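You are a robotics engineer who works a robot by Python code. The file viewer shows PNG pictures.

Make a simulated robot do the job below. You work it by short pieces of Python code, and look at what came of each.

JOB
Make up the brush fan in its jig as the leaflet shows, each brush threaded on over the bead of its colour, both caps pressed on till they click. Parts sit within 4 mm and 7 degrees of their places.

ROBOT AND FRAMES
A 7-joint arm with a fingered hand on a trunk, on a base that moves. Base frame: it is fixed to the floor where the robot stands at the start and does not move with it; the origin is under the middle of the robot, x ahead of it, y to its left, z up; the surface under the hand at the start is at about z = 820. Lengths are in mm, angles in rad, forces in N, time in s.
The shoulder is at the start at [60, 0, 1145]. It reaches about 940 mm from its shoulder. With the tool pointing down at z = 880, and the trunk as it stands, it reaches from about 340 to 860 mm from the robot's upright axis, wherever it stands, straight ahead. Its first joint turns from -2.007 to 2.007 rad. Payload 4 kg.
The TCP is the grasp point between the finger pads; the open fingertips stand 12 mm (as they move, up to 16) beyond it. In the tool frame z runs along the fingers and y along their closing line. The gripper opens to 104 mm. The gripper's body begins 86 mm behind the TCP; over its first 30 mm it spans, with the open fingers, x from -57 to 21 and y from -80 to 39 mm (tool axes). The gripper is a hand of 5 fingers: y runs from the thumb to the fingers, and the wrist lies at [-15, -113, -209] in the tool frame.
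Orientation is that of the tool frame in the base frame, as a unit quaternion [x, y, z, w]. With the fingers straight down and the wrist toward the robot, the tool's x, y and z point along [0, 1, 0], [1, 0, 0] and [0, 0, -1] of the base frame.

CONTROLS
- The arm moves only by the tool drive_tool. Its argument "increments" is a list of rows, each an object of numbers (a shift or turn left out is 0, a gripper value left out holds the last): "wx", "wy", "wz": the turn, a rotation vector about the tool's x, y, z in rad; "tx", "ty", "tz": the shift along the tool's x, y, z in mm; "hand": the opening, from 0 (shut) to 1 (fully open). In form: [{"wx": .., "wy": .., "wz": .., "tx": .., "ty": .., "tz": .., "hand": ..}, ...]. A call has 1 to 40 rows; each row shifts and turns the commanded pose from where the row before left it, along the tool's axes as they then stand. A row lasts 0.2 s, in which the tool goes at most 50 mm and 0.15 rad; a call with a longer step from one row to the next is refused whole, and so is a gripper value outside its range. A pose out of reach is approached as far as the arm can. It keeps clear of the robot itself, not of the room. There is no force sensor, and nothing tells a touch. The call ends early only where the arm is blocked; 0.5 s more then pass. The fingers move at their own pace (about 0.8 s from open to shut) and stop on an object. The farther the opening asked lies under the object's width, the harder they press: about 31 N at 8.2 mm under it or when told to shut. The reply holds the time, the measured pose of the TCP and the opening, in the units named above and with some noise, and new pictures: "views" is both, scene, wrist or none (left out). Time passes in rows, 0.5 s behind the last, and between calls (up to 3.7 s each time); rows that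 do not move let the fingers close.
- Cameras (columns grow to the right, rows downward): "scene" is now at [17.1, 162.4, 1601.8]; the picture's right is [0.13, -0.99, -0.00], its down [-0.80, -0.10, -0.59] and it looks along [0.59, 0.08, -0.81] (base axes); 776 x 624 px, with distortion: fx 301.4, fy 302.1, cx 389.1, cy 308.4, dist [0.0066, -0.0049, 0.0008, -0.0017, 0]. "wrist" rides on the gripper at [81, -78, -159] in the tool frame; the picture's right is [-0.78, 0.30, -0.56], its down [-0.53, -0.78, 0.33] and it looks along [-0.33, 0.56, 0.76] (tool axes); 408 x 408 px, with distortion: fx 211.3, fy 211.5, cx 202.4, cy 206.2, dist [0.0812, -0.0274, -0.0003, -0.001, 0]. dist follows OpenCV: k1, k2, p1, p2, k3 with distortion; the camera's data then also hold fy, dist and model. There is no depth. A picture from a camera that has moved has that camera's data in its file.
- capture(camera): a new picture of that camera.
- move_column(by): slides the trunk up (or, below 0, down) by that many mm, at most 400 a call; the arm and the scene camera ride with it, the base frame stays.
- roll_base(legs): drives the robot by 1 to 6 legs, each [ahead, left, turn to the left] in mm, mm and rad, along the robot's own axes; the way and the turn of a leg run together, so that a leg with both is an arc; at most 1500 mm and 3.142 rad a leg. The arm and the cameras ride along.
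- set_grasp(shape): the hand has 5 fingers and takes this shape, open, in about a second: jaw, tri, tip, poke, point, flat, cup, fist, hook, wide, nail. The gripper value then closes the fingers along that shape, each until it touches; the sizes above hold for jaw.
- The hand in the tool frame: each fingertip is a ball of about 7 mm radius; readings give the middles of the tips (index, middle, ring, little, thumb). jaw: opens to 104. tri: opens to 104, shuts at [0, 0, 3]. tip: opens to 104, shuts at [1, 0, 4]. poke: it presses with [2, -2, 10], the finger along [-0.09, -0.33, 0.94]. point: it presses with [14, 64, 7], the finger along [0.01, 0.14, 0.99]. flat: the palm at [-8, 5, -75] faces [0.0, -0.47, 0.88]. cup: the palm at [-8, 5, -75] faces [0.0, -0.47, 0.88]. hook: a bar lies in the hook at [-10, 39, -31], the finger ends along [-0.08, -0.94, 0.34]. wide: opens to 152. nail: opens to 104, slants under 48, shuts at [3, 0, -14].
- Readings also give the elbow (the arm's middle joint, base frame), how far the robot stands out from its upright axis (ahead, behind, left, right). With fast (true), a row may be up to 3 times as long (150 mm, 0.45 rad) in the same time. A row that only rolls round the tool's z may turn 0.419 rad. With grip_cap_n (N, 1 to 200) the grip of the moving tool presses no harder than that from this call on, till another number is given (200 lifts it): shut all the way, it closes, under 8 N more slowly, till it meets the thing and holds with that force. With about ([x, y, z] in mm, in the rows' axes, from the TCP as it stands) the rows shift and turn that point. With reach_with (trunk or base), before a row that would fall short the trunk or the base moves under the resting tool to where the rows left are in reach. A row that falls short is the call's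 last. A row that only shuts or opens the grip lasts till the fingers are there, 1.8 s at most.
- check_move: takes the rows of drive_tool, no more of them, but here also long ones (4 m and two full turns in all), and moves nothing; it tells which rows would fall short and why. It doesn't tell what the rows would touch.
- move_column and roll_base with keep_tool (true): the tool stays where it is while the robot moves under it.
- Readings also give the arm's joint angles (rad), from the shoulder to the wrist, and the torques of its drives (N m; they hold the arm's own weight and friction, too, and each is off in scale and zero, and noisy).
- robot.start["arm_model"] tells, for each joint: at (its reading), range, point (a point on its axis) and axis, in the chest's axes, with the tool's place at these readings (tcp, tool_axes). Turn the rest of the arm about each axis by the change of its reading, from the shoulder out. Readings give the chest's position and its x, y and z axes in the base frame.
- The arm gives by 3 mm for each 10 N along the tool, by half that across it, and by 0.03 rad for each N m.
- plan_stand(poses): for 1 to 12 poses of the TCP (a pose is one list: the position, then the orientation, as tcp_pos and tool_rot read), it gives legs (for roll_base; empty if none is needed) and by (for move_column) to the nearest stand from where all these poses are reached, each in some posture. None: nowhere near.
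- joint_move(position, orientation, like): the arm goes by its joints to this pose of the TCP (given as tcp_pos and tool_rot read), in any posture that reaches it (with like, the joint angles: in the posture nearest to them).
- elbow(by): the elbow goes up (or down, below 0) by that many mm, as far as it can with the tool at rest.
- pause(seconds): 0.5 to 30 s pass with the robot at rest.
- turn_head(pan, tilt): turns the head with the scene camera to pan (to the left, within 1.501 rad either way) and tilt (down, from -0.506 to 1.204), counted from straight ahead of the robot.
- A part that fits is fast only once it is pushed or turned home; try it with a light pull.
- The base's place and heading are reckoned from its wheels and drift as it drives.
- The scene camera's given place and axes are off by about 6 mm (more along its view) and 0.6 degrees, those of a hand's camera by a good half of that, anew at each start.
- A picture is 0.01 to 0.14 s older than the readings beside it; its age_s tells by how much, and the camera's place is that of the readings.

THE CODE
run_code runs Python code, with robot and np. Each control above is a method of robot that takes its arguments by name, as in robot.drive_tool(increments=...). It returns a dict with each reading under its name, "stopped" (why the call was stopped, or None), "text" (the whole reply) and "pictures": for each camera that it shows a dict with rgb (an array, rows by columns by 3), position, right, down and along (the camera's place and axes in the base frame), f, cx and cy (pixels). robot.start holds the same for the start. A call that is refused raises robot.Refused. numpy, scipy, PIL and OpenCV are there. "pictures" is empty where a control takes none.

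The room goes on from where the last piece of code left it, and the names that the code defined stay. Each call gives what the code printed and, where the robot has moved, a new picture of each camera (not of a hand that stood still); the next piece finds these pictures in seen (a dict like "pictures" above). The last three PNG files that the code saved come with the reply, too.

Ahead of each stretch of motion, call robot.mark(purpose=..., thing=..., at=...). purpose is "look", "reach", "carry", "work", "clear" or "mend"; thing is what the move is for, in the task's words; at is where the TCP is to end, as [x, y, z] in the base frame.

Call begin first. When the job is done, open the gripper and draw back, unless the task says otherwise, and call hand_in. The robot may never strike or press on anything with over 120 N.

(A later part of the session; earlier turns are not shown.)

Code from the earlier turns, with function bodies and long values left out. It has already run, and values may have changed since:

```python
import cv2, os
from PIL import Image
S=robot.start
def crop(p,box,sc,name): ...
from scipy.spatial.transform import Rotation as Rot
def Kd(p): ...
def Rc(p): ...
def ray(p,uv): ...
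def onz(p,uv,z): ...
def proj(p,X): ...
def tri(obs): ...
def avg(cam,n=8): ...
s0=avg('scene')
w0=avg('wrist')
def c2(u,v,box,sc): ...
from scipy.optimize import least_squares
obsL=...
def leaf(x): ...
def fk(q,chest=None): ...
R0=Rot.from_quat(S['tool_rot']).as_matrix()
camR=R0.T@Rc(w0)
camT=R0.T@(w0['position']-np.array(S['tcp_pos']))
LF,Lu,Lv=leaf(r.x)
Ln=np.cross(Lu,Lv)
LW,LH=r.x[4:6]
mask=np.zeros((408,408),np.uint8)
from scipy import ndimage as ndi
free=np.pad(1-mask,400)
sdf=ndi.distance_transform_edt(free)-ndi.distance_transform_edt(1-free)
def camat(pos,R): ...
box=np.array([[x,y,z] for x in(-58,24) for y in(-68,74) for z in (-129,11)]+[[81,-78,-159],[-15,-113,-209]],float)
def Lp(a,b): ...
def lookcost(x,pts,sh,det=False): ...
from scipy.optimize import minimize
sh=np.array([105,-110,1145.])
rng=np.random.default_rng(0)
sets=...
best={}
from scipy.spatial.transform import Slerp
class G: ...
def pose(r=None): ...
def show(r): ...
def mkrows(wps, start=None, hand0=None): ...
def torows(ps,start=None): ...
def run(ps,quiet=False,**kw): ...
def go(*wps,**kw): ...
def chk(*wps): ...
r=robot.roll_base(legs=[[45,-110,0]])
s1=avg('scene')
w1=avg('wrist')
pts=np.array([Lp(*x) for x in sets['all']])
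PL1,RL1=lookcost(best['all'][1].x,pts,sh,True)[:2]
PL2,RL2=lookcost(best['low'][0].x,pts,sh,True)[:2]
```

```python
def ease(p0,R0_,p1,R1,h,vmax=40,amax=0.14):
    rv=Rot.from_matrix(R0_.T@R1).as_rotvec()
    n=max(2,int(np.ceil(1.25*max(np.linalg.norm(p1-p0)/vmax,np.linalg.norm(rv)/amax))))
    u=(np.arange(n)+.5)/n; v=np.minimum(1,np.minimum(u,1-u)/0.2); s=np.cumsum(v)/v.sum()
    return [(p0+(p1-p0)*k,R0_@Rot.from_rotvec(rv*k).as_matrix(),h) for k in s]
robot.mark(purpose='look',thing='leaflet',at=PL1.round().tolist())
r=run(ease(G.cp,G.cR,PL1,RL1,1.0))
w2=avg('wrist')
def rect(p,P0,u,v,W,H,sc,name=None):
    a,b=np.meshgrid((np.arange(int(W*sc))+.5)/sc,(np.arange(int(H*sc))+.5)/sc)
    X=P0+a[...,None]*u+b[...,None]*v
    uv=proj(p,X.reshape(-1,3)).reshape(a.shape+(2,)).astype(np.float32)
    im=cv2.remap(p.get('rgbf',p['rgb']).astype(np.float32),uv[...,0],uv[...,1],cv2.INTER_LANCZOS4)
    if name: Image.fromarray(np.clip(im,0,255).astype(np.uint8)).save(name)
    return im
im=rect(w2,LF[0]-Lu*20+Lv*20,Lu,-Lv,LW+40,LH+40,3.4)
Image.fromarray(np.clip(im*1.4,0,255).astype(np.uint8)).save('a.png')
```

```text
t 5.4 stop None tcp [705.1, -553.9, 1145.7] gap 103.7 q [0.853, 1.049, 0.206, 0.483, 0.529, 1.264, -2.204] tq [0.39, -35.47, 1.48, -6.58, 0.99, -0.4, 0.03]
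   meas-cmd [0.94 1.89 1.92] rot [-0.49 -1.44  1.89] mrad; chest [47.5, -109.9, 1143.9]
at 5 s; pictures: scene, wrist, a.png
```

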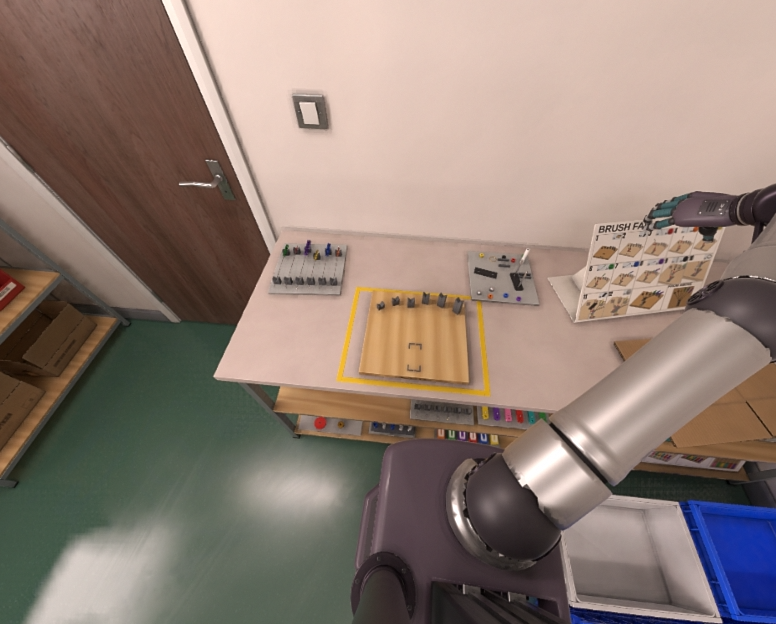

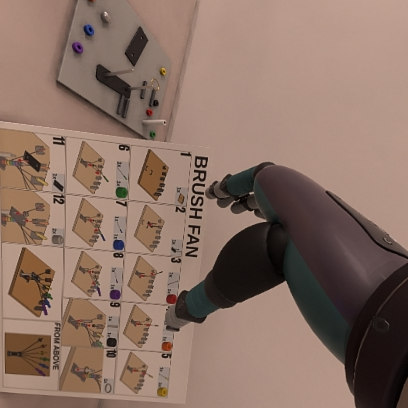

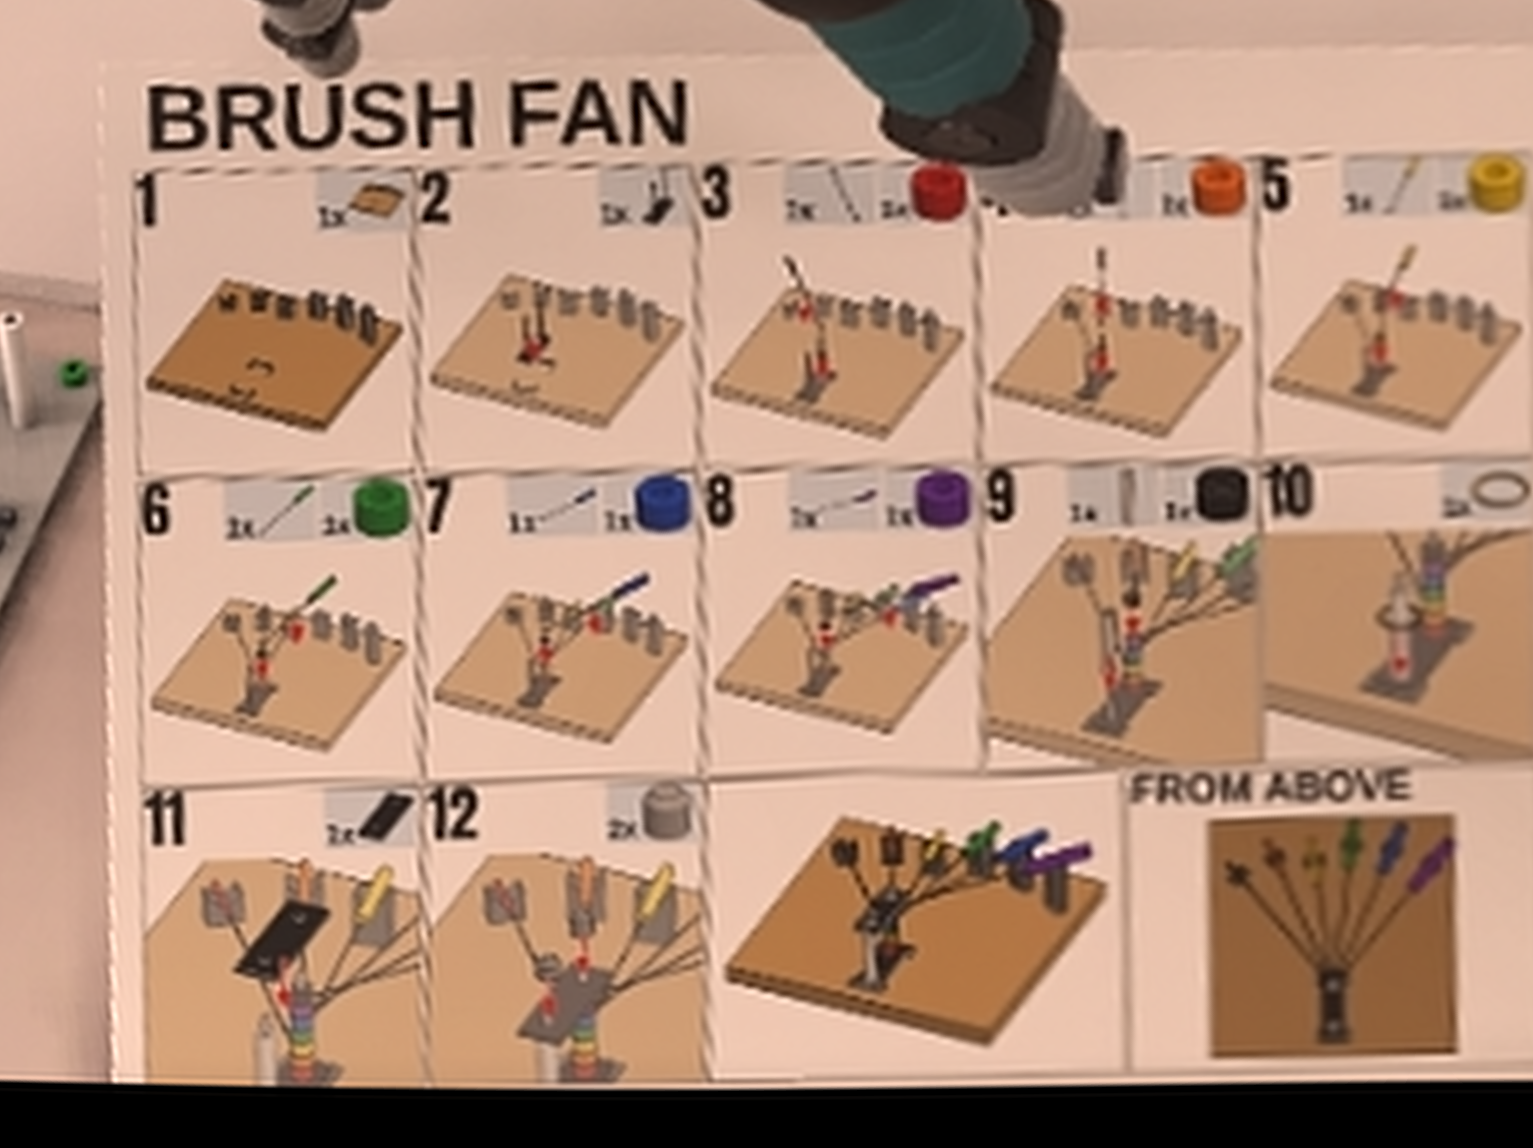

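```python
def sv(im,name,g=1.0): Image.fromarray(np.clip(np.asarray(im,float)*g,0,255).astype(np.uint8)).save(name)
def zoom(p,box,sc,name=None,g=1.0,grid=0):
    x0,y0,x1,y1=box
    a,b=np.meshgrid(x0+(np.arange(int((x1-x0)*sc))+.5)/sc-.5,y0+(np.arange(int((y1-y0)*sc))+.5)/sc-.5)
    im=cv2.remap(p.get('rgbf',p['rgb']).astype(np.float32),a.astype(np.float32),b.astype(np.float32),cv2.INTER_CUBIC)*g
    im=np.ascontiguousarray(np.clip(im,0,255).astype(np.uint8))
    if grid:
        for x in range(int(np.ceil(x0/grid))*grid,int(x1),grid):
            X=int((x-x0+.5)*sc); cv2.line(im,(X,0),(X,8),(0,255,255),1); cv2.putText(im,str(x),(X+2,18),0,.4,(0,255,255),1)
        for y in range(int(np.ceil(y0/grid))*grid,int(y1),grid):
            Y=int((y-y0+.5)*sc); cv2.line(im,(0,Y),(8,Y),(0,255,255),1); cv2.putText(im,str(y),(10,Y+4),0,.4,(0,255,255),1)
    if name: Image.fromarray(im).save(name)
    return im
sv(rect(w2,LF[0]+Lu*255-Lv*110,Lu,-Lv,185,195,6),'a.png',1.45)
sv(rect(w2,LF[0]+Lu*10-Lv*205,Lu,-Lv,300,95,5.3),'b.png',1.45)
zoom(w2,(45,0,205,150),8,'c.png',1.5,10);
```

```text
at 5 s; pictures: a.png, b.png, c.png
```

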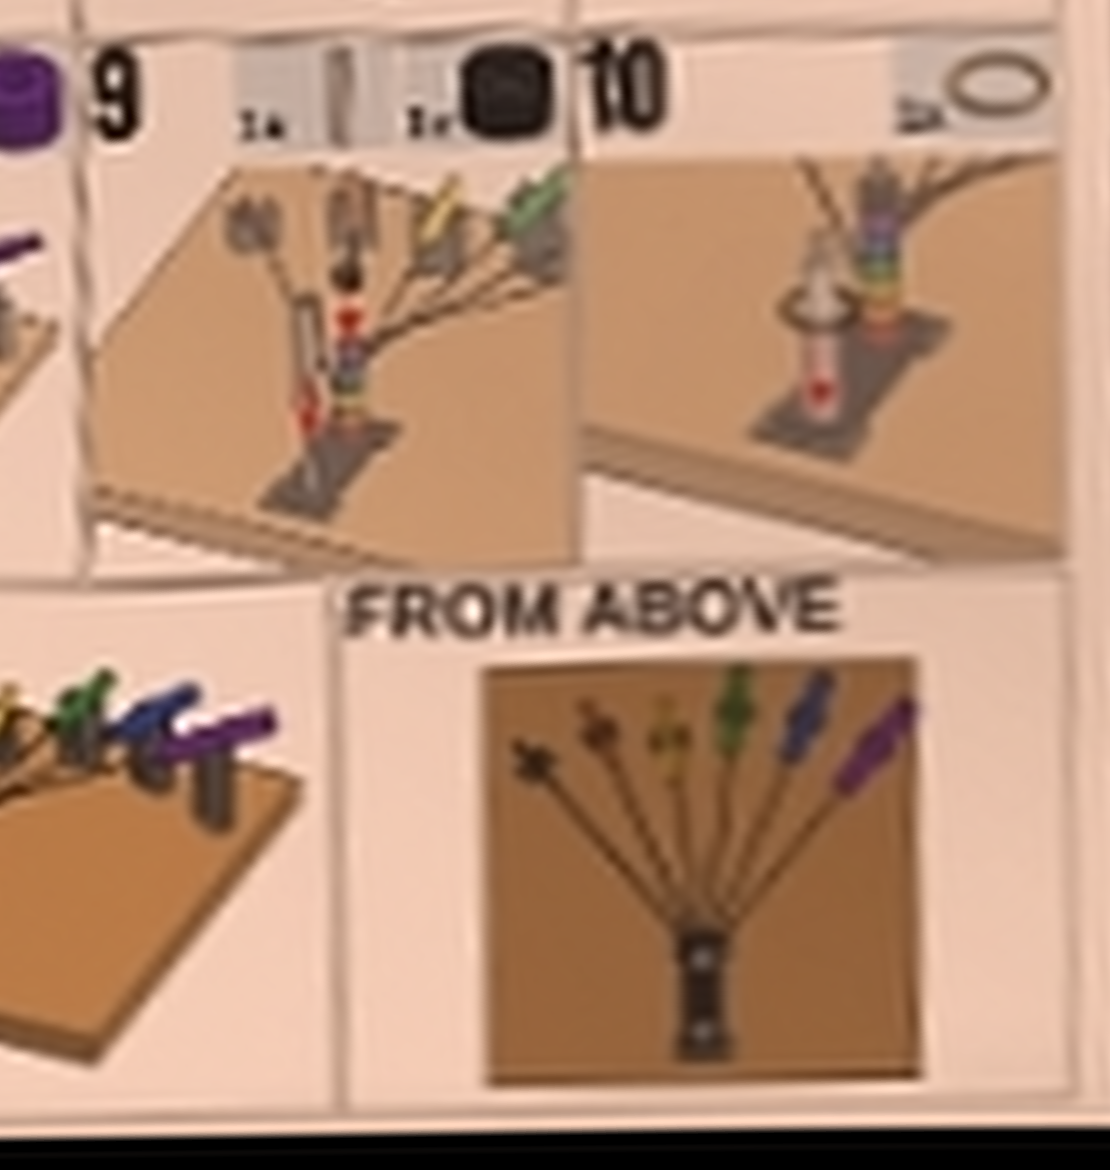

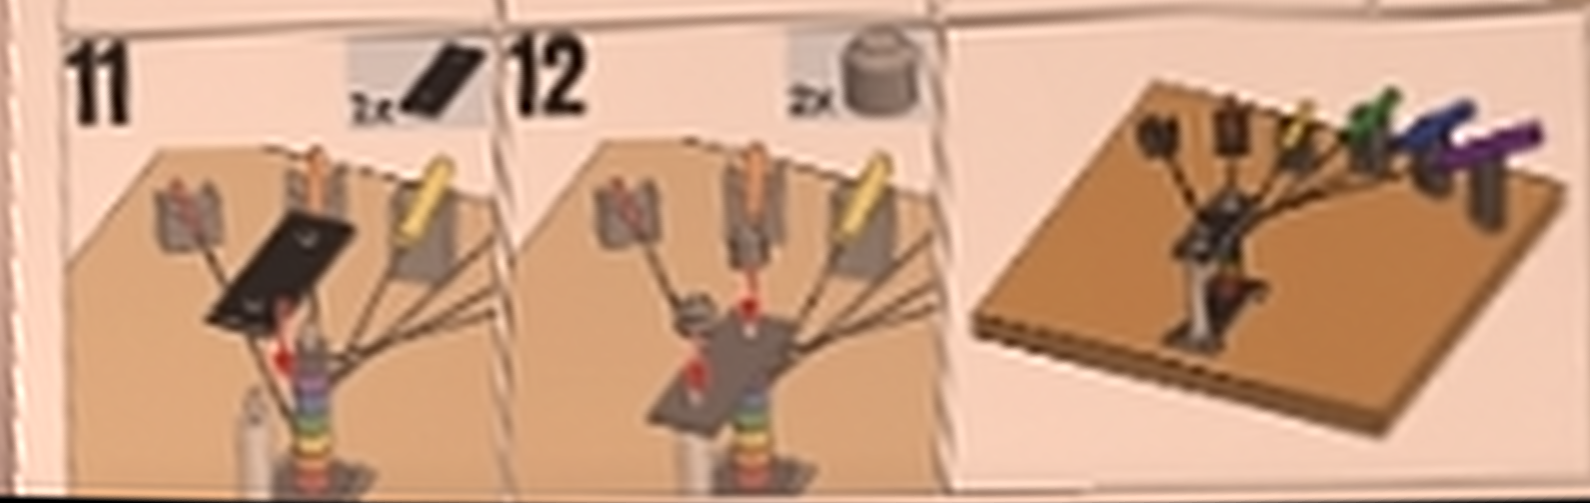

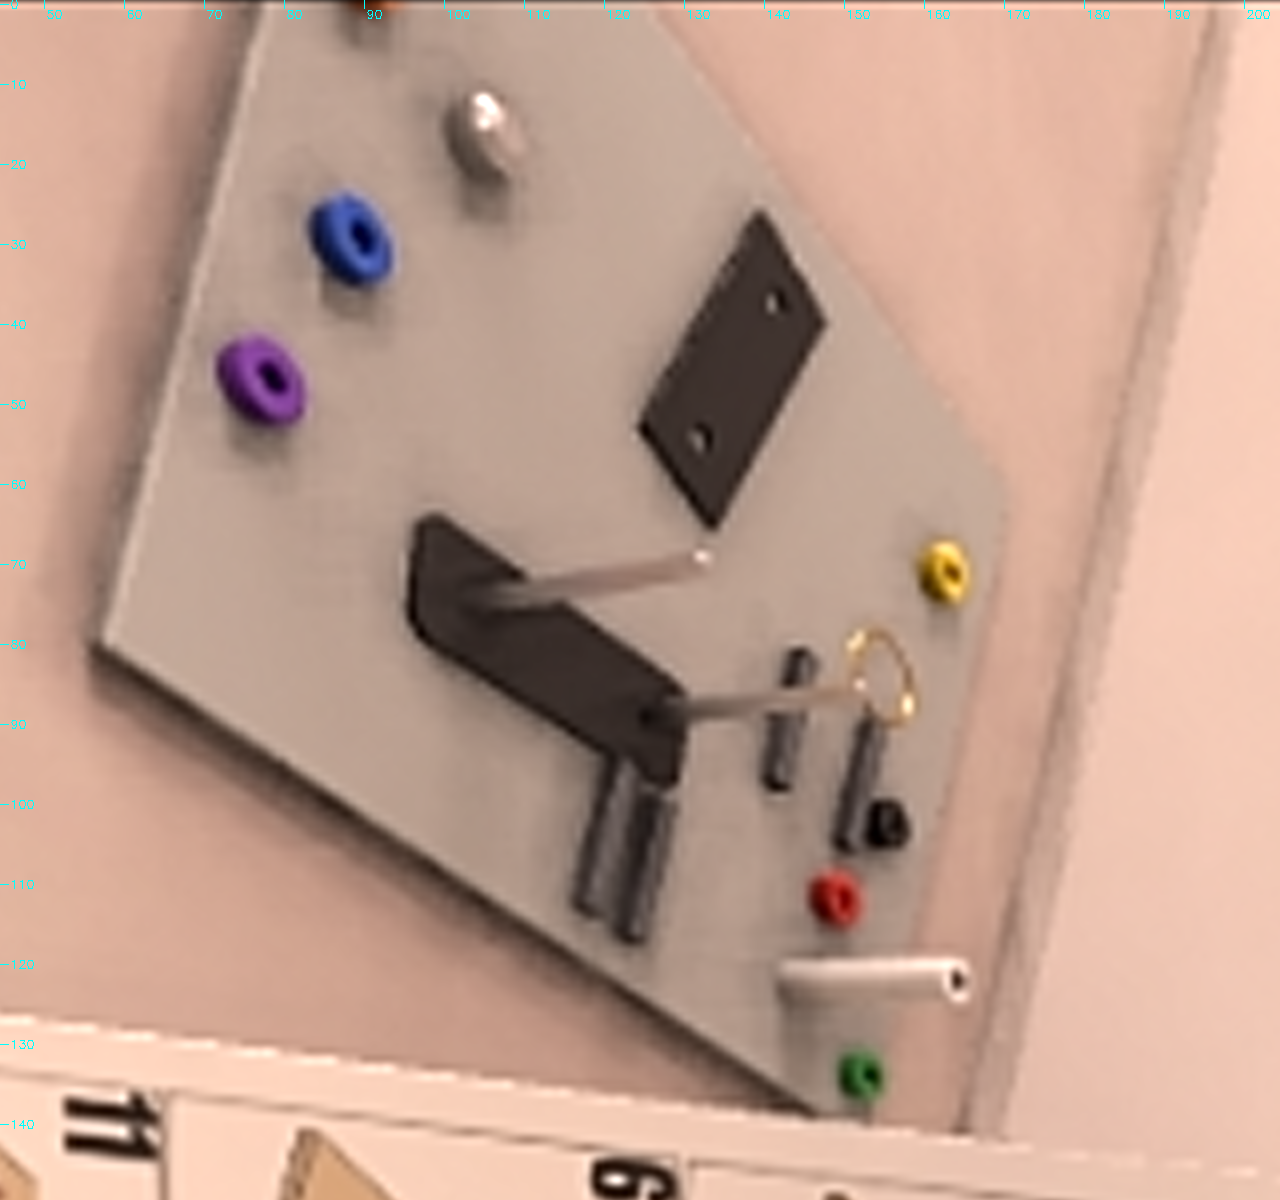

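```python
zoom(w1,(55,40,190,160),9,'a.png',1.5,10); zoom(w0,(110,62,220,172),10,'b.png',1.5,10); zoom(s1,(460,240,550,312),13,'c.png',1.1,10)
for w_,r_ in [(w0,S),(w2,G.last)]:
    p,R=pose(r_); print(R.T@(w_['position']-p), Rot.from_matrix(R.T@Rc(w_)@camR.T).as_rotvec()*1000)
print(G.last['text'])
```

```text
[  81.28  -77.72 -158.31] [0. 0. 0.]
[  81.38  -79.21 -158.55] [ 0.68 -1.21  0.76]
clock: 5.4
tcp_pos: [705.1, -553.9, 1145.7]
tool_rot: [0.206, 0.922, -0.142, 0.296]
finger_gap: 103.7
shape: jaw
fingertips: [[5.7, 58.3, 2.5], [-11.1, 59.2, 4.3], [-28.4, 58.5, 0.3], [-42.8, 56.5, -19.4], [0.2, -59.6, 1.6]]
joint angles: [0.853, 1.049, 0.206, 0.483, 0.529, 1.264, -2.204]
joint torques: [0.39, -35.47, 1.48, -6.58, 0.99, -0.4, 0.03]
elbow: [303.7, -339.0, 1319.9]
joints allow a turn about the tool's z of: [1.222, -0.175]
trunk travel left (down, up): [-725.0, 265.0]
robot x, y, heading: [42.7, -113.7, 0.002]
stands out: [719.0, 276.0, 276.0, 531.0]
chest position: [47.5, -109.9, 1143.9]
chest axes: [[1.0, 0.0008, -0.0016], [-0.0008, 1.0, 0.001], [0.0016, -0.001, 1.0]]
head pan, tilt: [0.131, 0.937]
at 5 s; pictures: a.png, b.png, c.png
```

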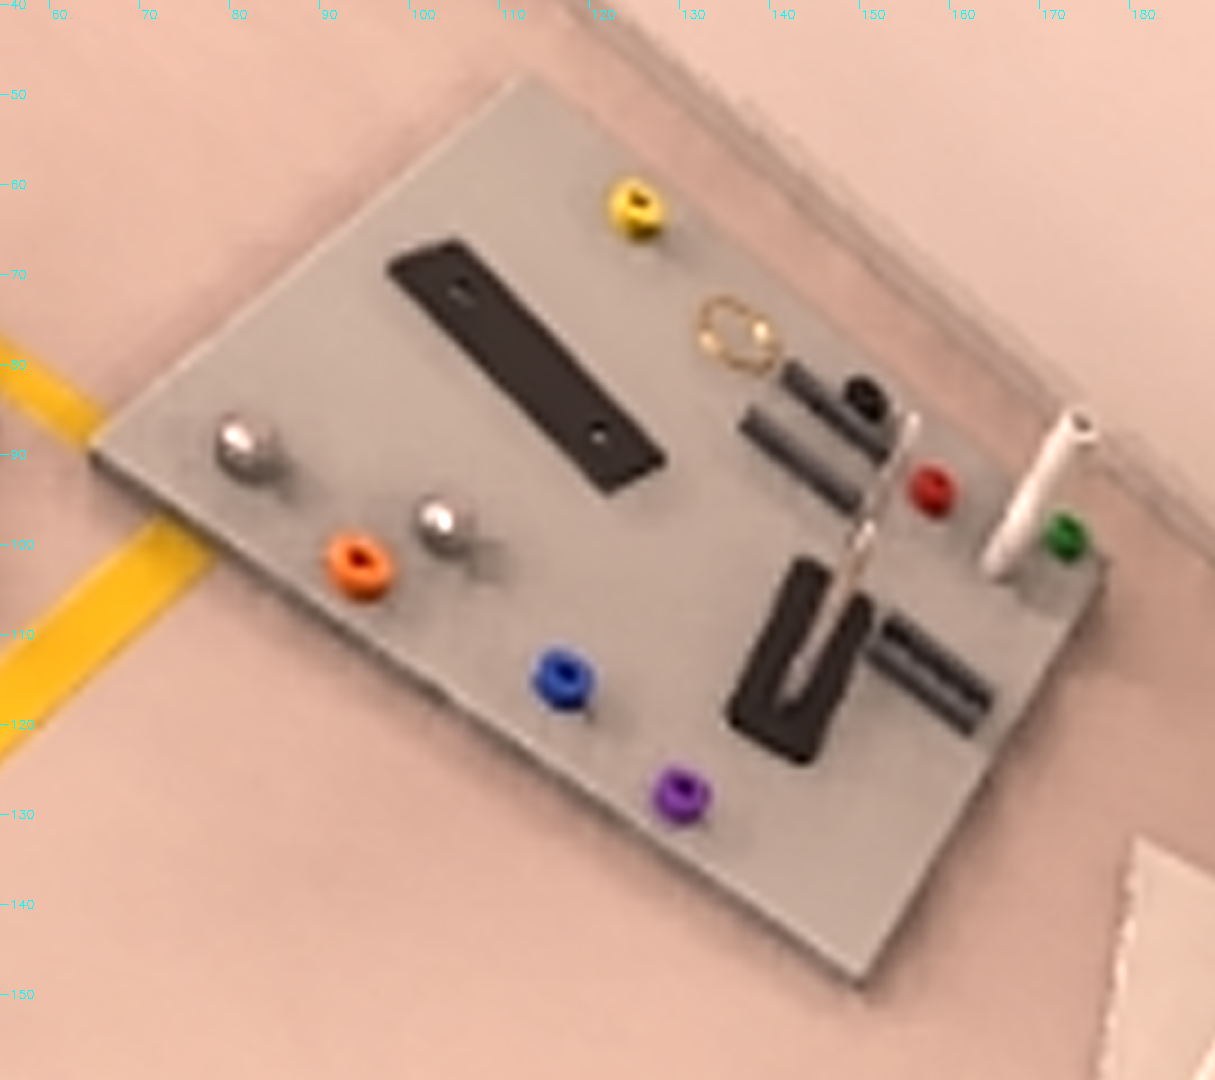

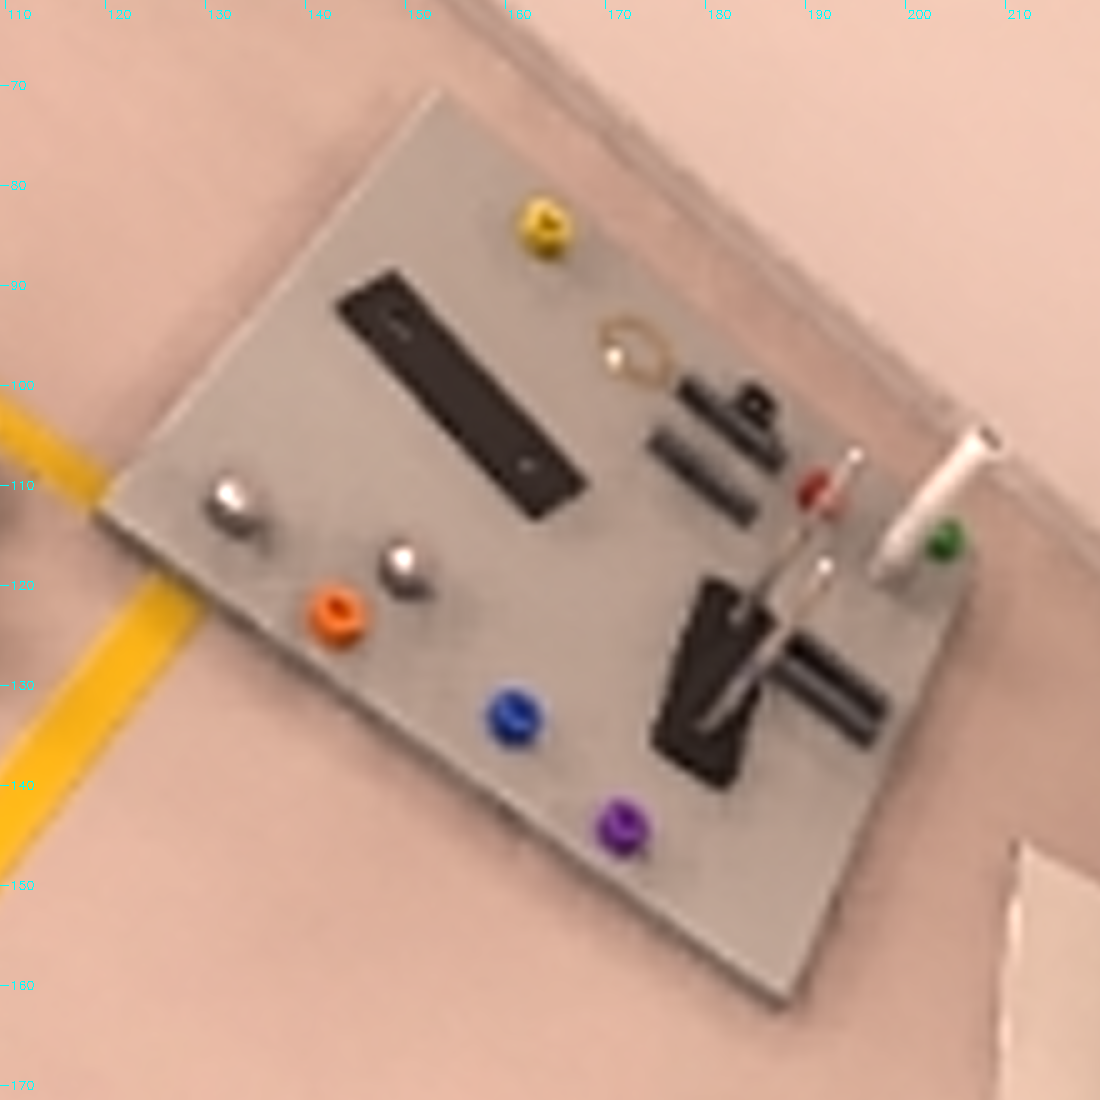

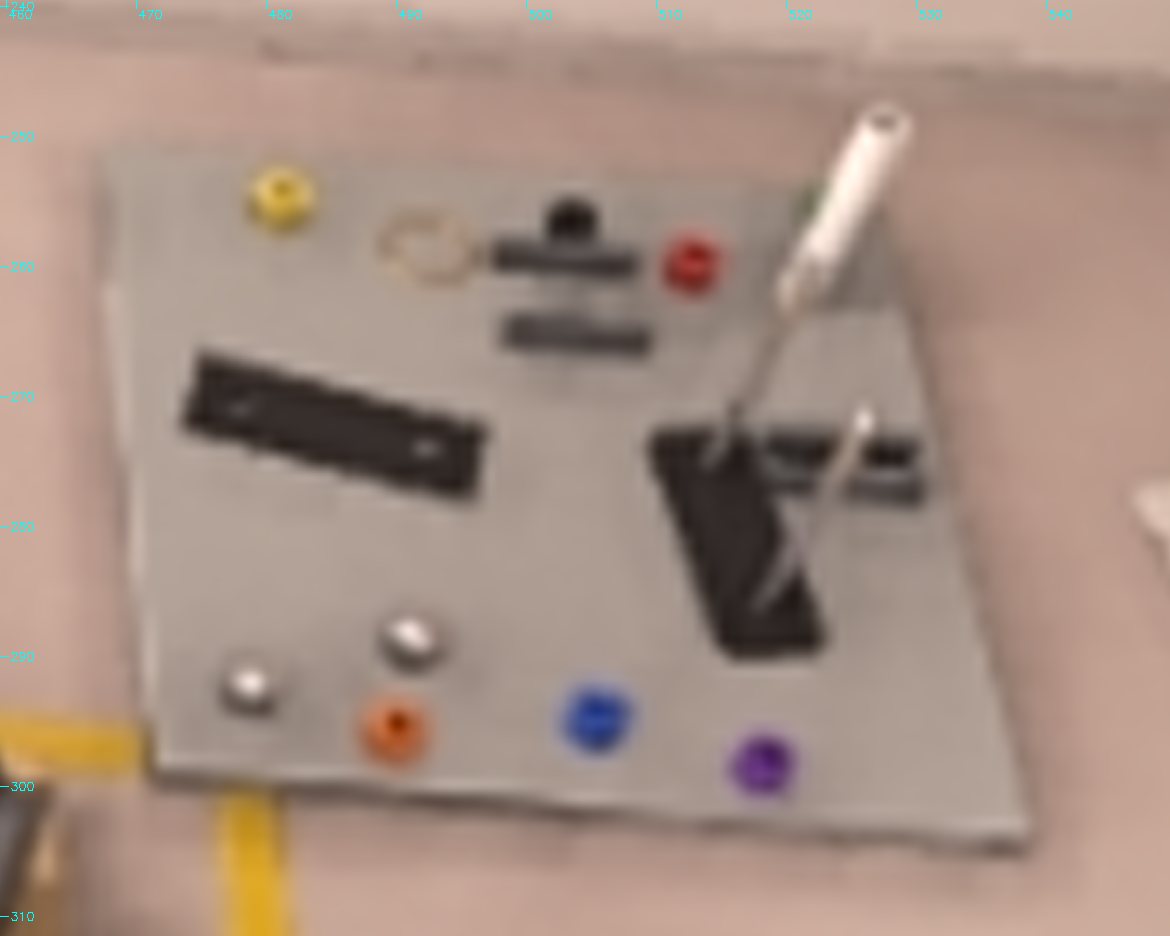

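```python
def Z(box,sc): return lambda u,v:np.array([box[0]+(u+.5)/sc-.5,box[1]+(v+.5)/sc-.5])
z1=Z((55,40),9);z0=Z((110,62),10);z2=Z((45,0),8);zs=Z((460,240),13)
OB={
'yellow':dict(w0=z0(546,227),w1=z1(637,209),w2=z2(944,572),s1=zs(282,198)),
'red':dict(w1=z1(933,491),w2=z2(836,899),s1=zs(692,265)),
'green':dict(w0=z0(943,541),w1=z1(1066,537),w2=z2(861,1075)),
'black':dict(w0=z0(757,405),w1=z1(865,398),w2=z2(885,824),s1=zs(572,220)),
'blue':dict(w0=z0(514,717),w1=z1(564,680),w2=z2(351,239),s1=zs(597,719)),
'purple':dict(w0=z0(623,827),w1=z1(682,796),w2=z2(261,380),s1=zs(763,765)),
'orange':dict(w0=z0(338,617),w1=z1(360,566),s1=zs(395,733)),
'cap1':dict(w0=z0(232,506),w1=z1(245,448),s1=zs(249,688)),
'cap2':dict(w0=z0(404,571),w1=z1(445,527),w2=z2(485,137),s1=zs(411,642)),
'ring':dict(w0=z0(635,351),w1=z1(737,335),w2=z2(881,675),s1=zs(428,248)),
'sleevetop':dict(w0=z0(988,438),w1=z1(1081,424),w2=z2(957,979),s1=zs(884,121)),
'postNtop':dict(w0=z0(825,566),w2=z2(704,556),s1=zs(865,415)),
'postFtop':dict(w0=z0(856,455),w1=z1(912,419),w2=z2(861,687)),
'tpA':dict(w0=z0(393,268),w1=z1(456,237),w2=z2(827,321),s1=zs(200,350)),
'tpB':dict(w0=z0(333,305),w1=z1(385,267),w2=z2(760,209),s1=zs(180,430)),
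'tpC':dict(w0=z0(535,522),w1=z1(608,497),w2=z2(638,428),s1=zs(476,502)),
'tpD':dict(w0=z0(589,485),w1=z1(669,461),w2=z2(713,531),s1=zs(490,425)),
'trayNR':dict(w0=z0(783,998),w1=z1(858,978),w2=z2(103,645),s1=zs(1030,835)),
'trayNL':dict(w0=z0(97,503),w1=z1(90,443),s1=zs(150,763)),
'trayFL':dict(w0=z0(438,90),w1=z1(525,70),w2=z2(1010,480),s1=zs(103,150)),
'bpNL':dict(w0=z0(651,743),w1=z1(725,716),w2=z2(432,511)),
'bpNR':dict(w0=z0(726,790),w1=z1(805,768),w2=z2(410,620)),
'bpFR':dict(w1=z1(876,598),w2=z2(675,790)),
'bpFL':dict(w0=z0(708,574),w1=z1(802,554),w2=z2(688,692)),
}
VW=dict(w0=w0,w1=w1,w2=w2,s0=s0,s1=s1)
PT={}
for n,o in OB.items():
    ww=[(VW[k],uv) for k,uv in o.items() if k[0]=='w']
    X,e=tri(ww); PT[n]=X; print(n,X,np.array(e).ravel(), proj(s1,X)-o['s1'] if 's1' in o else '')
```

```text
yellow [ 899.43 -182.55  834.58] [-0.35  0.67  0.24  1.    1.67 -0.19] [2.67 1.01]
red [ 892.58 -294.95  831.63] [-0.11  1.02  1.14 -0.13] [2.82 0.69]
green [ 918.35 -337.53  834.69] [-0.31  0.21  0.25  1.05  1.38 -0.32] 
black [ 902.91 -263.26  834.86] [-0.38  0.76  0.21  1.01  1.95 -0.26] [3.03 0.65]
blue [ 721.62 -254.81  834.17] [-0.14  0.67  0.16  0.95  2.48 -0.12] [3.86 1.19]
purple [ 713.16 -295.7   834.65] [-0.16  0.69  0.2   0.87  2.59 -0.2 ] [4.34 0.89]
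orange [ 705.92 -203.81  841.1 ] [ 0.02 -0.06 -0.02  0.07] [4.42 0.92]
cap1 [ 716.21 -167.67  839.25] [ 0.04 -0.13 -0.03  0.15] [3.97 1.13]
cap2 [ 740.97 -209.4   833.6 ] [-0.21  0.53  0.27  1.03  2.09 -0.15] [3.49 1.26]
ring [ 889.94 -223.62  829.97] [-0.2   0.46  0.07  1.05  1.61 -0.16] [2.82 0.99]
sleevetop [ 886.74 -324.61  894.33] [-0.33  0.6   0.07  0.86  1.69 -0.21] [3.39 0.51]
postNtop [ 765.51 -299.86  908.57] [-0.23  1.1   1.69 -0.02] [4.09 0.31]
postFtop [ 815.87 -290.95  907.41] [-0.38  0.47  0.28  0.92  1.65 -0.26] 
tpA [ 838.37 -158.14  832.19] [-0.38  0.74  0.38  0.87  1.71 -0.2 ] [2.7 1.3]
tpB [ 811.13 -152.58  830.44] [-0.31  0.61  0.35  0.85  1.6  -0.17] [2.82 1.02]
tpC [ 795.64 -229.39  829.77] [-0.2   0.73  0.13  0.66  1.79 -0.11] [2.92 1.11]
tpD [ 821.61 -235.31  832.28] [-0.3   0.6   0.27  0.92  1.81 -0.22] [3.17 1.13]
trayNR [ 703.89 -361.68  827.67] [-0.21  0.82  0.33  0.69  2.87 -0.41] [4.44 1.24]
trayNL [ 694.36 -143.22  830.94] [-0.03  0.12  0.02 -0.14] [3.64 1.42]
trayFL [ 917.83 -135.46  832.24] [-0.34  0.65  0.25  0.96  1.5  -0.16] [3.01 0.49]
bpNL [ 752.55 -290.09  831.1 ] [-0.14  0.38  0.16  0.68  1.56 -0.17] 
bpNR [ 754.12 -315.84  832.95] [-0.21  0.59  0.23  0.71  1.99 -0.25] 
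bpFR [ 831.35 -302.52  831.91] [-0.07  1.49  1.82 -0.25] 
bpFL [ 826.07 -278.23  833.09] [-0.17  0.39  0.1   0.93  1.65 -0.19]
at 5 s; pictures: none, as the robot has not moved
```

```python
def RD(yaw,lean=0,pitch=0):
    # tool down, closing line (tool y) at heading yaw; lean>0 tips the fingers toward tool +y; pitch about tool y
    return Rot.from_euler('z',yaw).as_matrix()@np.array([[0,1,0],[1,0,0],[0,0,-1.]])@Rot.from_rotvec([-lean,0,0]).as_matrix()@Rot.from_rotvec([0,pitch,0]).as_matrix()
from scipy.interpolate import CubicSpline, PchipInterpolator
from scipy.spatial.transform import RotationSpline
def flow(wps,vmax=40,amax=0.13,hand=None,start=None,blend=40,ramp=2.0):
    # smooth path through (pos,R[,hand]) with rounded corners and eased ends
    p,R=start or (G.cp,G.cR); P=[p];Rs=[R];H=[G.hand]
    for w in wps:
        P.append(np.array(w[0],float));Rs.append(Rs[-1] if w[1] is None else w[1]);H.append(w[2] if len(w)>2 and w[2] is not None else (H[-1] if hand is None else hand))
    T=[0]
    for i in range(1,len(P)):
        T.append(T[-1]+max(np.linalg.norm(P[i]-P[i-1])/vmax,Rot.from_matrix(Rs[i-1].T@Rs[i]).magnitude()/amax,1e-3))
    T=np.array(T);P=np.array(P);sl=Slerp(T,Rot.from_matrix(np.array(Rs)))
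    n=max(2,int(np.ceil(T[-1]+ramp*.8)))
    while True:
        u=np.arange(n)+.5; v=np.minimum(1,np.minimum(u,n-u)/ramp)
        if v.sum()>=T[-1]: break
        n+=1
    s=np.cumsum(v)/v.sum()*T[-1]; out=[]
    for t in s:
        t=min(t,T[-1]); w=min(blend/vmax,t,T[-1]-t); ts=np.clip(t+np.linspace(-w,w,9),0,T[-1])
        pos=np.array([np.interp(ts,T,P[:,k]).mean() for k in range(3)])
        out.append((pos,sl(ts).mean().as_matrix(),H[min(len(H)-1,int(np.searchsorted(T,t-1e-6)))]))
    return out
G.stand=1; VW={}; VI={}
def reg(n,p,stand,r=None): VW[n]=p; VI[n]=dict(stand=stand,cam=n[0],r=r,cmd=(G.cp.copy(),G.cR.copy()))
reg('w0',w0,0,S);reg('s0',s0,0);reg('w1',w1,1);reg('s1',s1,1);reg('w2',w2,1,G.last)
G.nv=3
def snap(n=6,scene=False):
    k='w%d'%G.nv; reg(k,avg('wrist',n),G.stand,G.last); del VW[k]['all']
    if scene: k2='s%d'%G.nv; reg(k2,avg('scene',n),G.stand,G.last); del VW[k2]['all']
    G.nv+=1; print('view',k); return VW[k]
robot.mark(purpose='reach',thing='post plate',at=[765,-300,900])
r=robot.set_grasp(shape='tip'); G.last=r; print(r['text'])
Rb=RD(0.17)
mid=Slerp([0,1],Rot.from_matrix([G.cR,Rb]))(0.6).as_matrix()
chk(((700,-370,1145),mid),((725,-280,1050),Rb),((765,-300,945),Rb),((765,-300,900),Rb))
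```

```text
clock: 6.3
tcp_pos: [705.0, -554.0, 1145.9]
tool_rot: [0.207, 0.922, -0.141, 0.296]
finger_gap: 98.1
shape: tip
fingertips: [[0.1, 58.1, 2.1], [-9.2, -3.2, -43.1], [-24.6, -7.1, -51.8], [-36.2, -8.3, -55.1], [0.2, -59.6, 1.6]]
joint angles: [0.853, 1.047, 0.208, 0.485, 0.529, 1.264, -2.204]
joint torques: [-0.16, -35.36, 1.28, -6.7, 0.89, -0.35, 0.04]
elbow: [303.7, -339.0, 1319.9]
trunk travel left (down, up): [-725.0, 265.0]
robot x, y, heading: [42.7, -113.7, 0.002]
stands out: [699.0, 276.0, 276.0, 531.0]
chest position: [47.5, -109.9, 1143.9]
chest axes: [[1.0, 0.0008, -0.0016], [-0.0008, 1.0, 0.001], [0.0016, -0.001, 1.0]]
head pan, tilt: [0.131, 0.937]
every row is in reach
fingertips at the last pose, as now bent (base frame): [[823.0, -288.0, 900.0], [763.0, -308.0, 945.0], [763.0, -324.0, 954.0], [763.0, -335.0, 959.0], [707.0, -308.0, 899.0]]
at 6 s; pictures: scene, wrist
```

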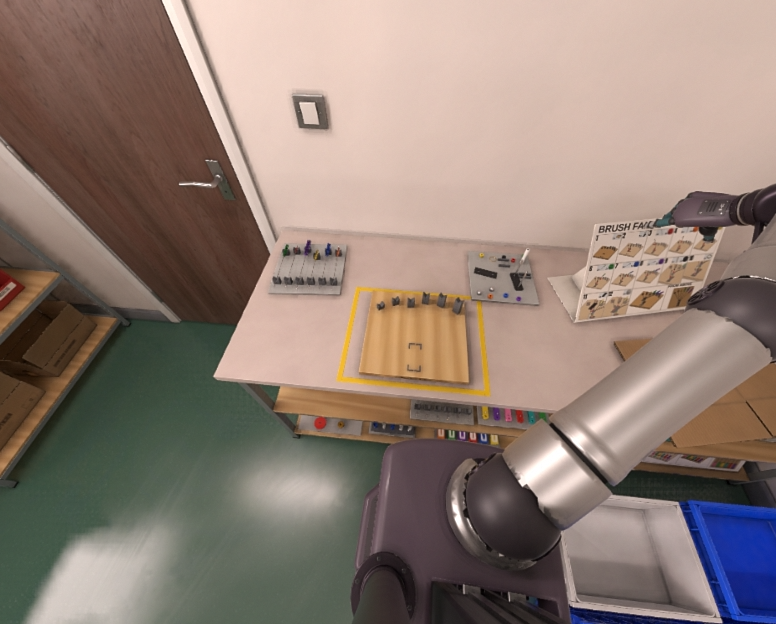

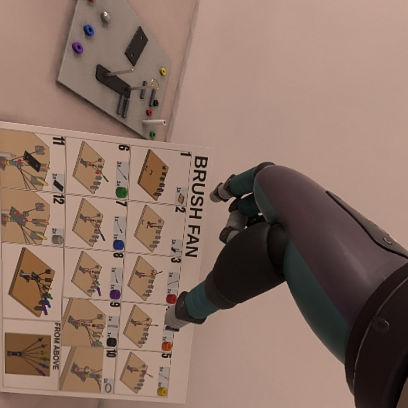

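```python
snap()
r=run(flow([((700,-370,1145),mid),((735,-285,1020),Rb)],hand=0.3)); print(r['fingertips'])
w=snap(scene=True); zoom(w,(0,0,408,408),3,'a.png',1.4,20);
```

```text
view w3
t 12.4 stop None tcp [735.4, -283.5, 1024.2] gap 28.5 q [0.368, 0.782, -0.026, 1.262, 0.616, 0.613, -0.974] tq [0.4, -29.22, 0.5, -6.67, 0.44, -0.35, -0.04]
   meas-cmd [0.4 1.5 4.2] rot [-1.29 -1.53  1.33] mrad; chest [46.1, -109.4, 1144.4]
[[-0.2, 22.8, 3.7], [-8.3, -4.0, -47.3], [-25.3, -6.7, -56.7], [-36.5, -7.5, -62.8], [0.5, -23.7, 2.6]]
view w4
at 12 s; pictures: scene, wrist, a.png
```

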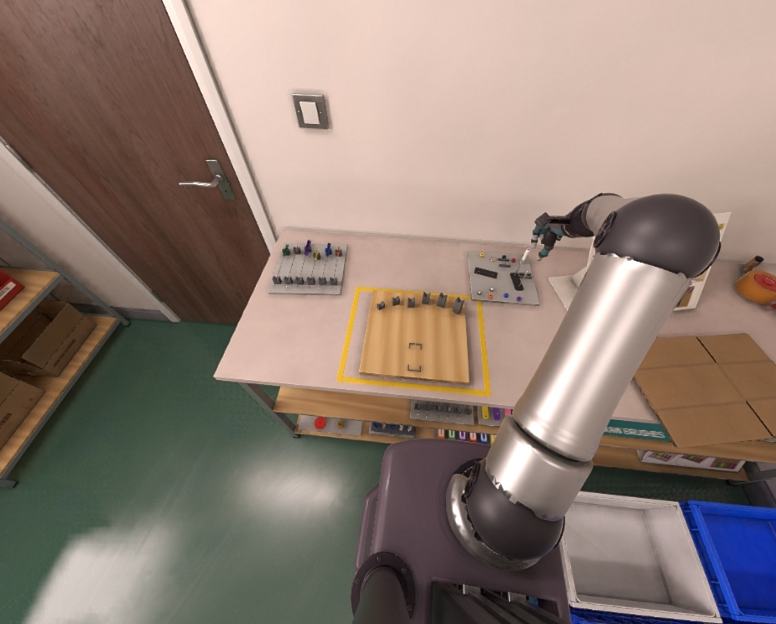

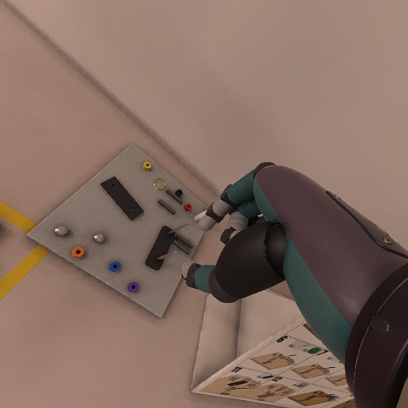

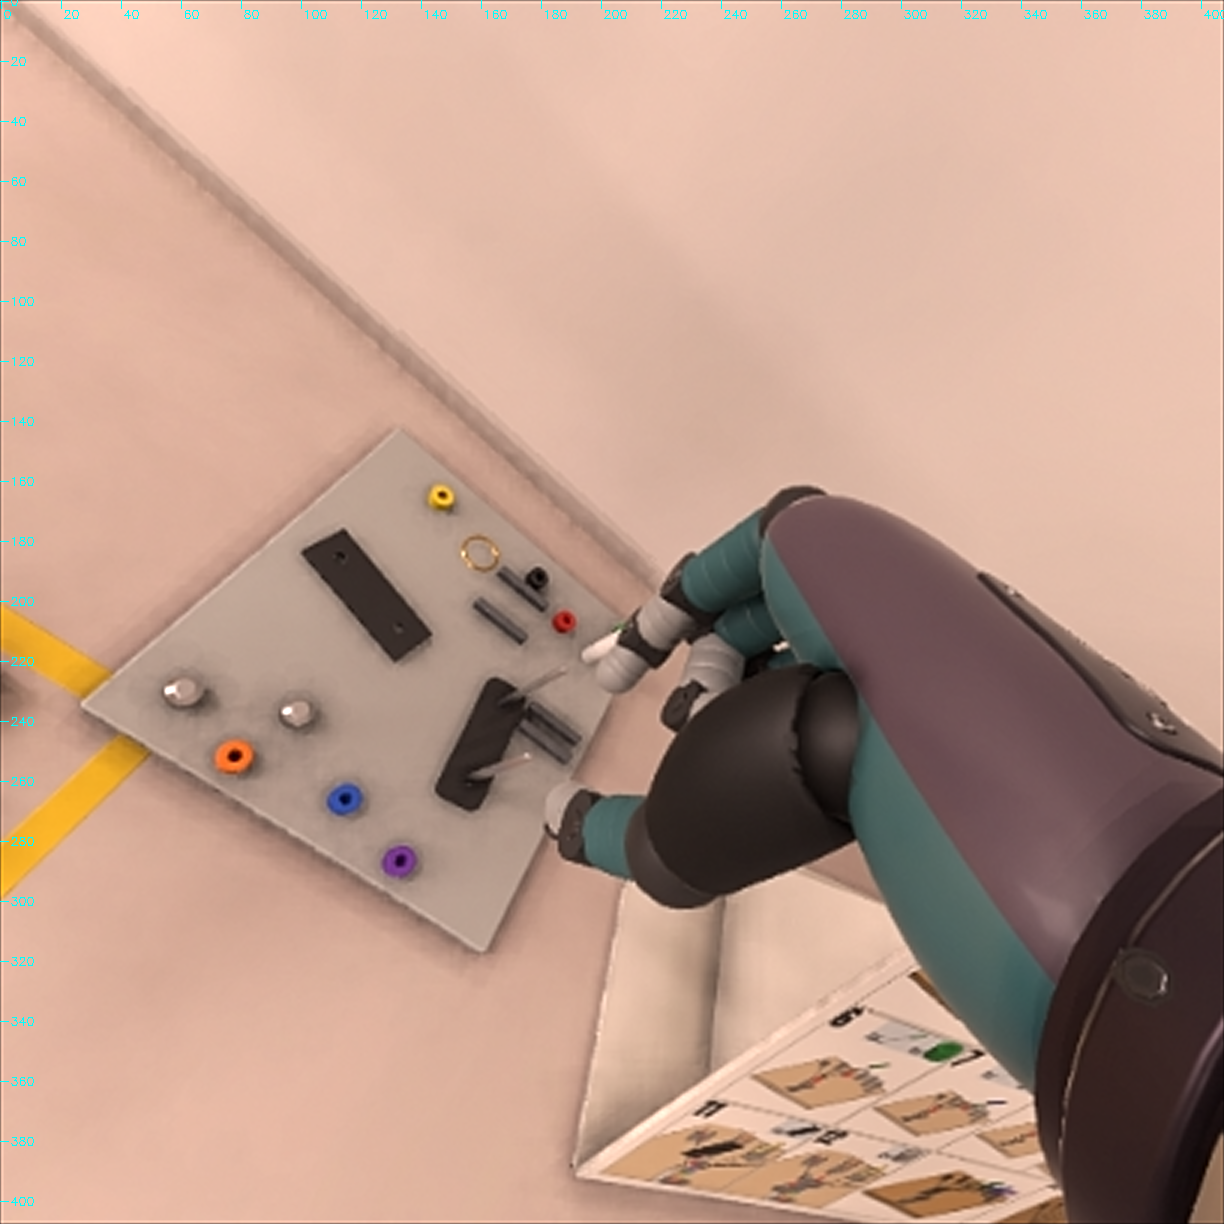

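```python
def blob(p,uv,rad,mode='chroma',dbg=False):
    # soft centroid of a coloured thing (holes filled)
    sc=4; x0,y0=int(round(uv[0]-rad)),int(round(uv[1]-rad)); n=int(2*rad)+1
    if x0<0 or y0<0 or x0+n>p['rgb'].shape[1] or y0+n>p['rgb'].shape[0]: return None
    im=zoom(p,(x0,y0,x0+n,y0+n),sc).astype(float)
    bg=np.median(np.r_[im[0],im[-1],im[:,0],im[:,-1]],0)
    if mode=='chroma':
        b=bg/np.linalg.norm(bg); d=np.linalg.norm(im-(im@b)[...,None]*b,axis=2)/(np.linalg.norm(im,axis=2)+40)
    else: d=np.maximum(0,bg.mean()-im.mean(2))
    c=n*sc//2; k=int(rad*sc*.45); top=np.percentile(d[c-k:c+k,c-k:c+k],65)
    m=ndi.binary_fill_holes(d>top*.5); lb,nl=ndi.label(m)
    if nl==0: return None
    cs=ndi.center_of_mass(m,lb,range(1,nl+1)); ar=ndi.sum(m,lb,range(1,nl+1))
    i=int(np.argmax([a/(1+(np.hypot(q[0]-c,q[1]-c)/sc/2)**2) for q,a in zip(cs,ar)]))
    return np.array([x0+(cs[i][1]+.5)/sc-.5,y0+(cs[i][0]+.5)/sc-.5])
for n in ['yellow','red','green','blue','purple','orange']:
    for k in ['w0','w1','w2','w4','s0','s1']:
        if (n,k) in [('red','w0'),('green','s0'),('green','s1'),('green','w4'),('orange','w2')]: continue
        p=VW[k]; uv=OB[n].get(k); 
        if uv is None: uv=proj(p,PT[n])-([3.5,1] if k[0]=='s' else [0,0])
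        rad=p['f']*8/np.linalg.norm(PT[n]-p['position'])*1.6+2.5
        b=blob(p,uv,rad); b=blob(p,b,rad); print(n,k,b,b-uv); OB[n][k]=b
zoom(VW['w4'],(20,135,210,325),7,'a.png',1.5,10);
```

```text
yellow w0 [163.98  84.7 ] [-0.17  0.45]
yellow w1 [125.19  63.15] [-0.14  0.38]
yellow w2 [162.32  71.41] [-0.24  0.35]
yellow w4 [146.59 165.58] [ 1.72 -0.08]
yellow s0 [510.18 249.43] [0.53 0.54]
yellow s1 [481.25 254.99] [0.02 0.22]
red w1 [158.13  94.19] [-0.09  0.08]
red w2 [149.   111.93] [-0.07 -0.  ]
red w4 [187.51 206.86] [ 2.03 -0.12]
red s0 [541.5  254.19] [0.41 0.61]
red s1 [512.74 259.94] [-0.03  0.02]
green w0 [204.04 115.91] [0.19 0.26]
green w1 [172.91  99.26] [-0.09  0.04]
green w2 [152.16 133.87] [-0.02 -0.07]
blue w0 [160.93 133.29] [-0.02  0.04]
blue w1 [117.08 115.13] [-0.14  0.02]
blue w2 [88.61 29.5 ] [0.17 0.06]
blue w4 [114.44 266.03] [ 2.35 -0.65]
blue s0 [537.06 287.97] [-0.8   0.21]
blue s1 [505.38 294.78] [-0.09 -0.06]
purple w0 [171.71 144.28] [-0.14  0.03]
purple w1 [130.12 128.02] [-0.22  0.02]
purple w2 [77.34 47.1 ] [0.16 0.04]
purple w4 [132.57 286.69] [ 2.06 -0.78]
purple s0 [549.86 291.28] [-1.28  0.39]
purple s1 [518.21 298.45] [-0.02  0.07]
orange w0 [143.19 123.39] [-0.16  0.14]
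orange w1 [ 94.47 102.85] [-0.09  0.41]
orange w4 [ 77.71 251.85] [ 3.92 -2.2 ]
orange s0 [521.81 289.06] [-1.71  0.57]
orange s1 [489.86 295.93] [-0.06  0.01]
at 12 s; pictures: a.png
```

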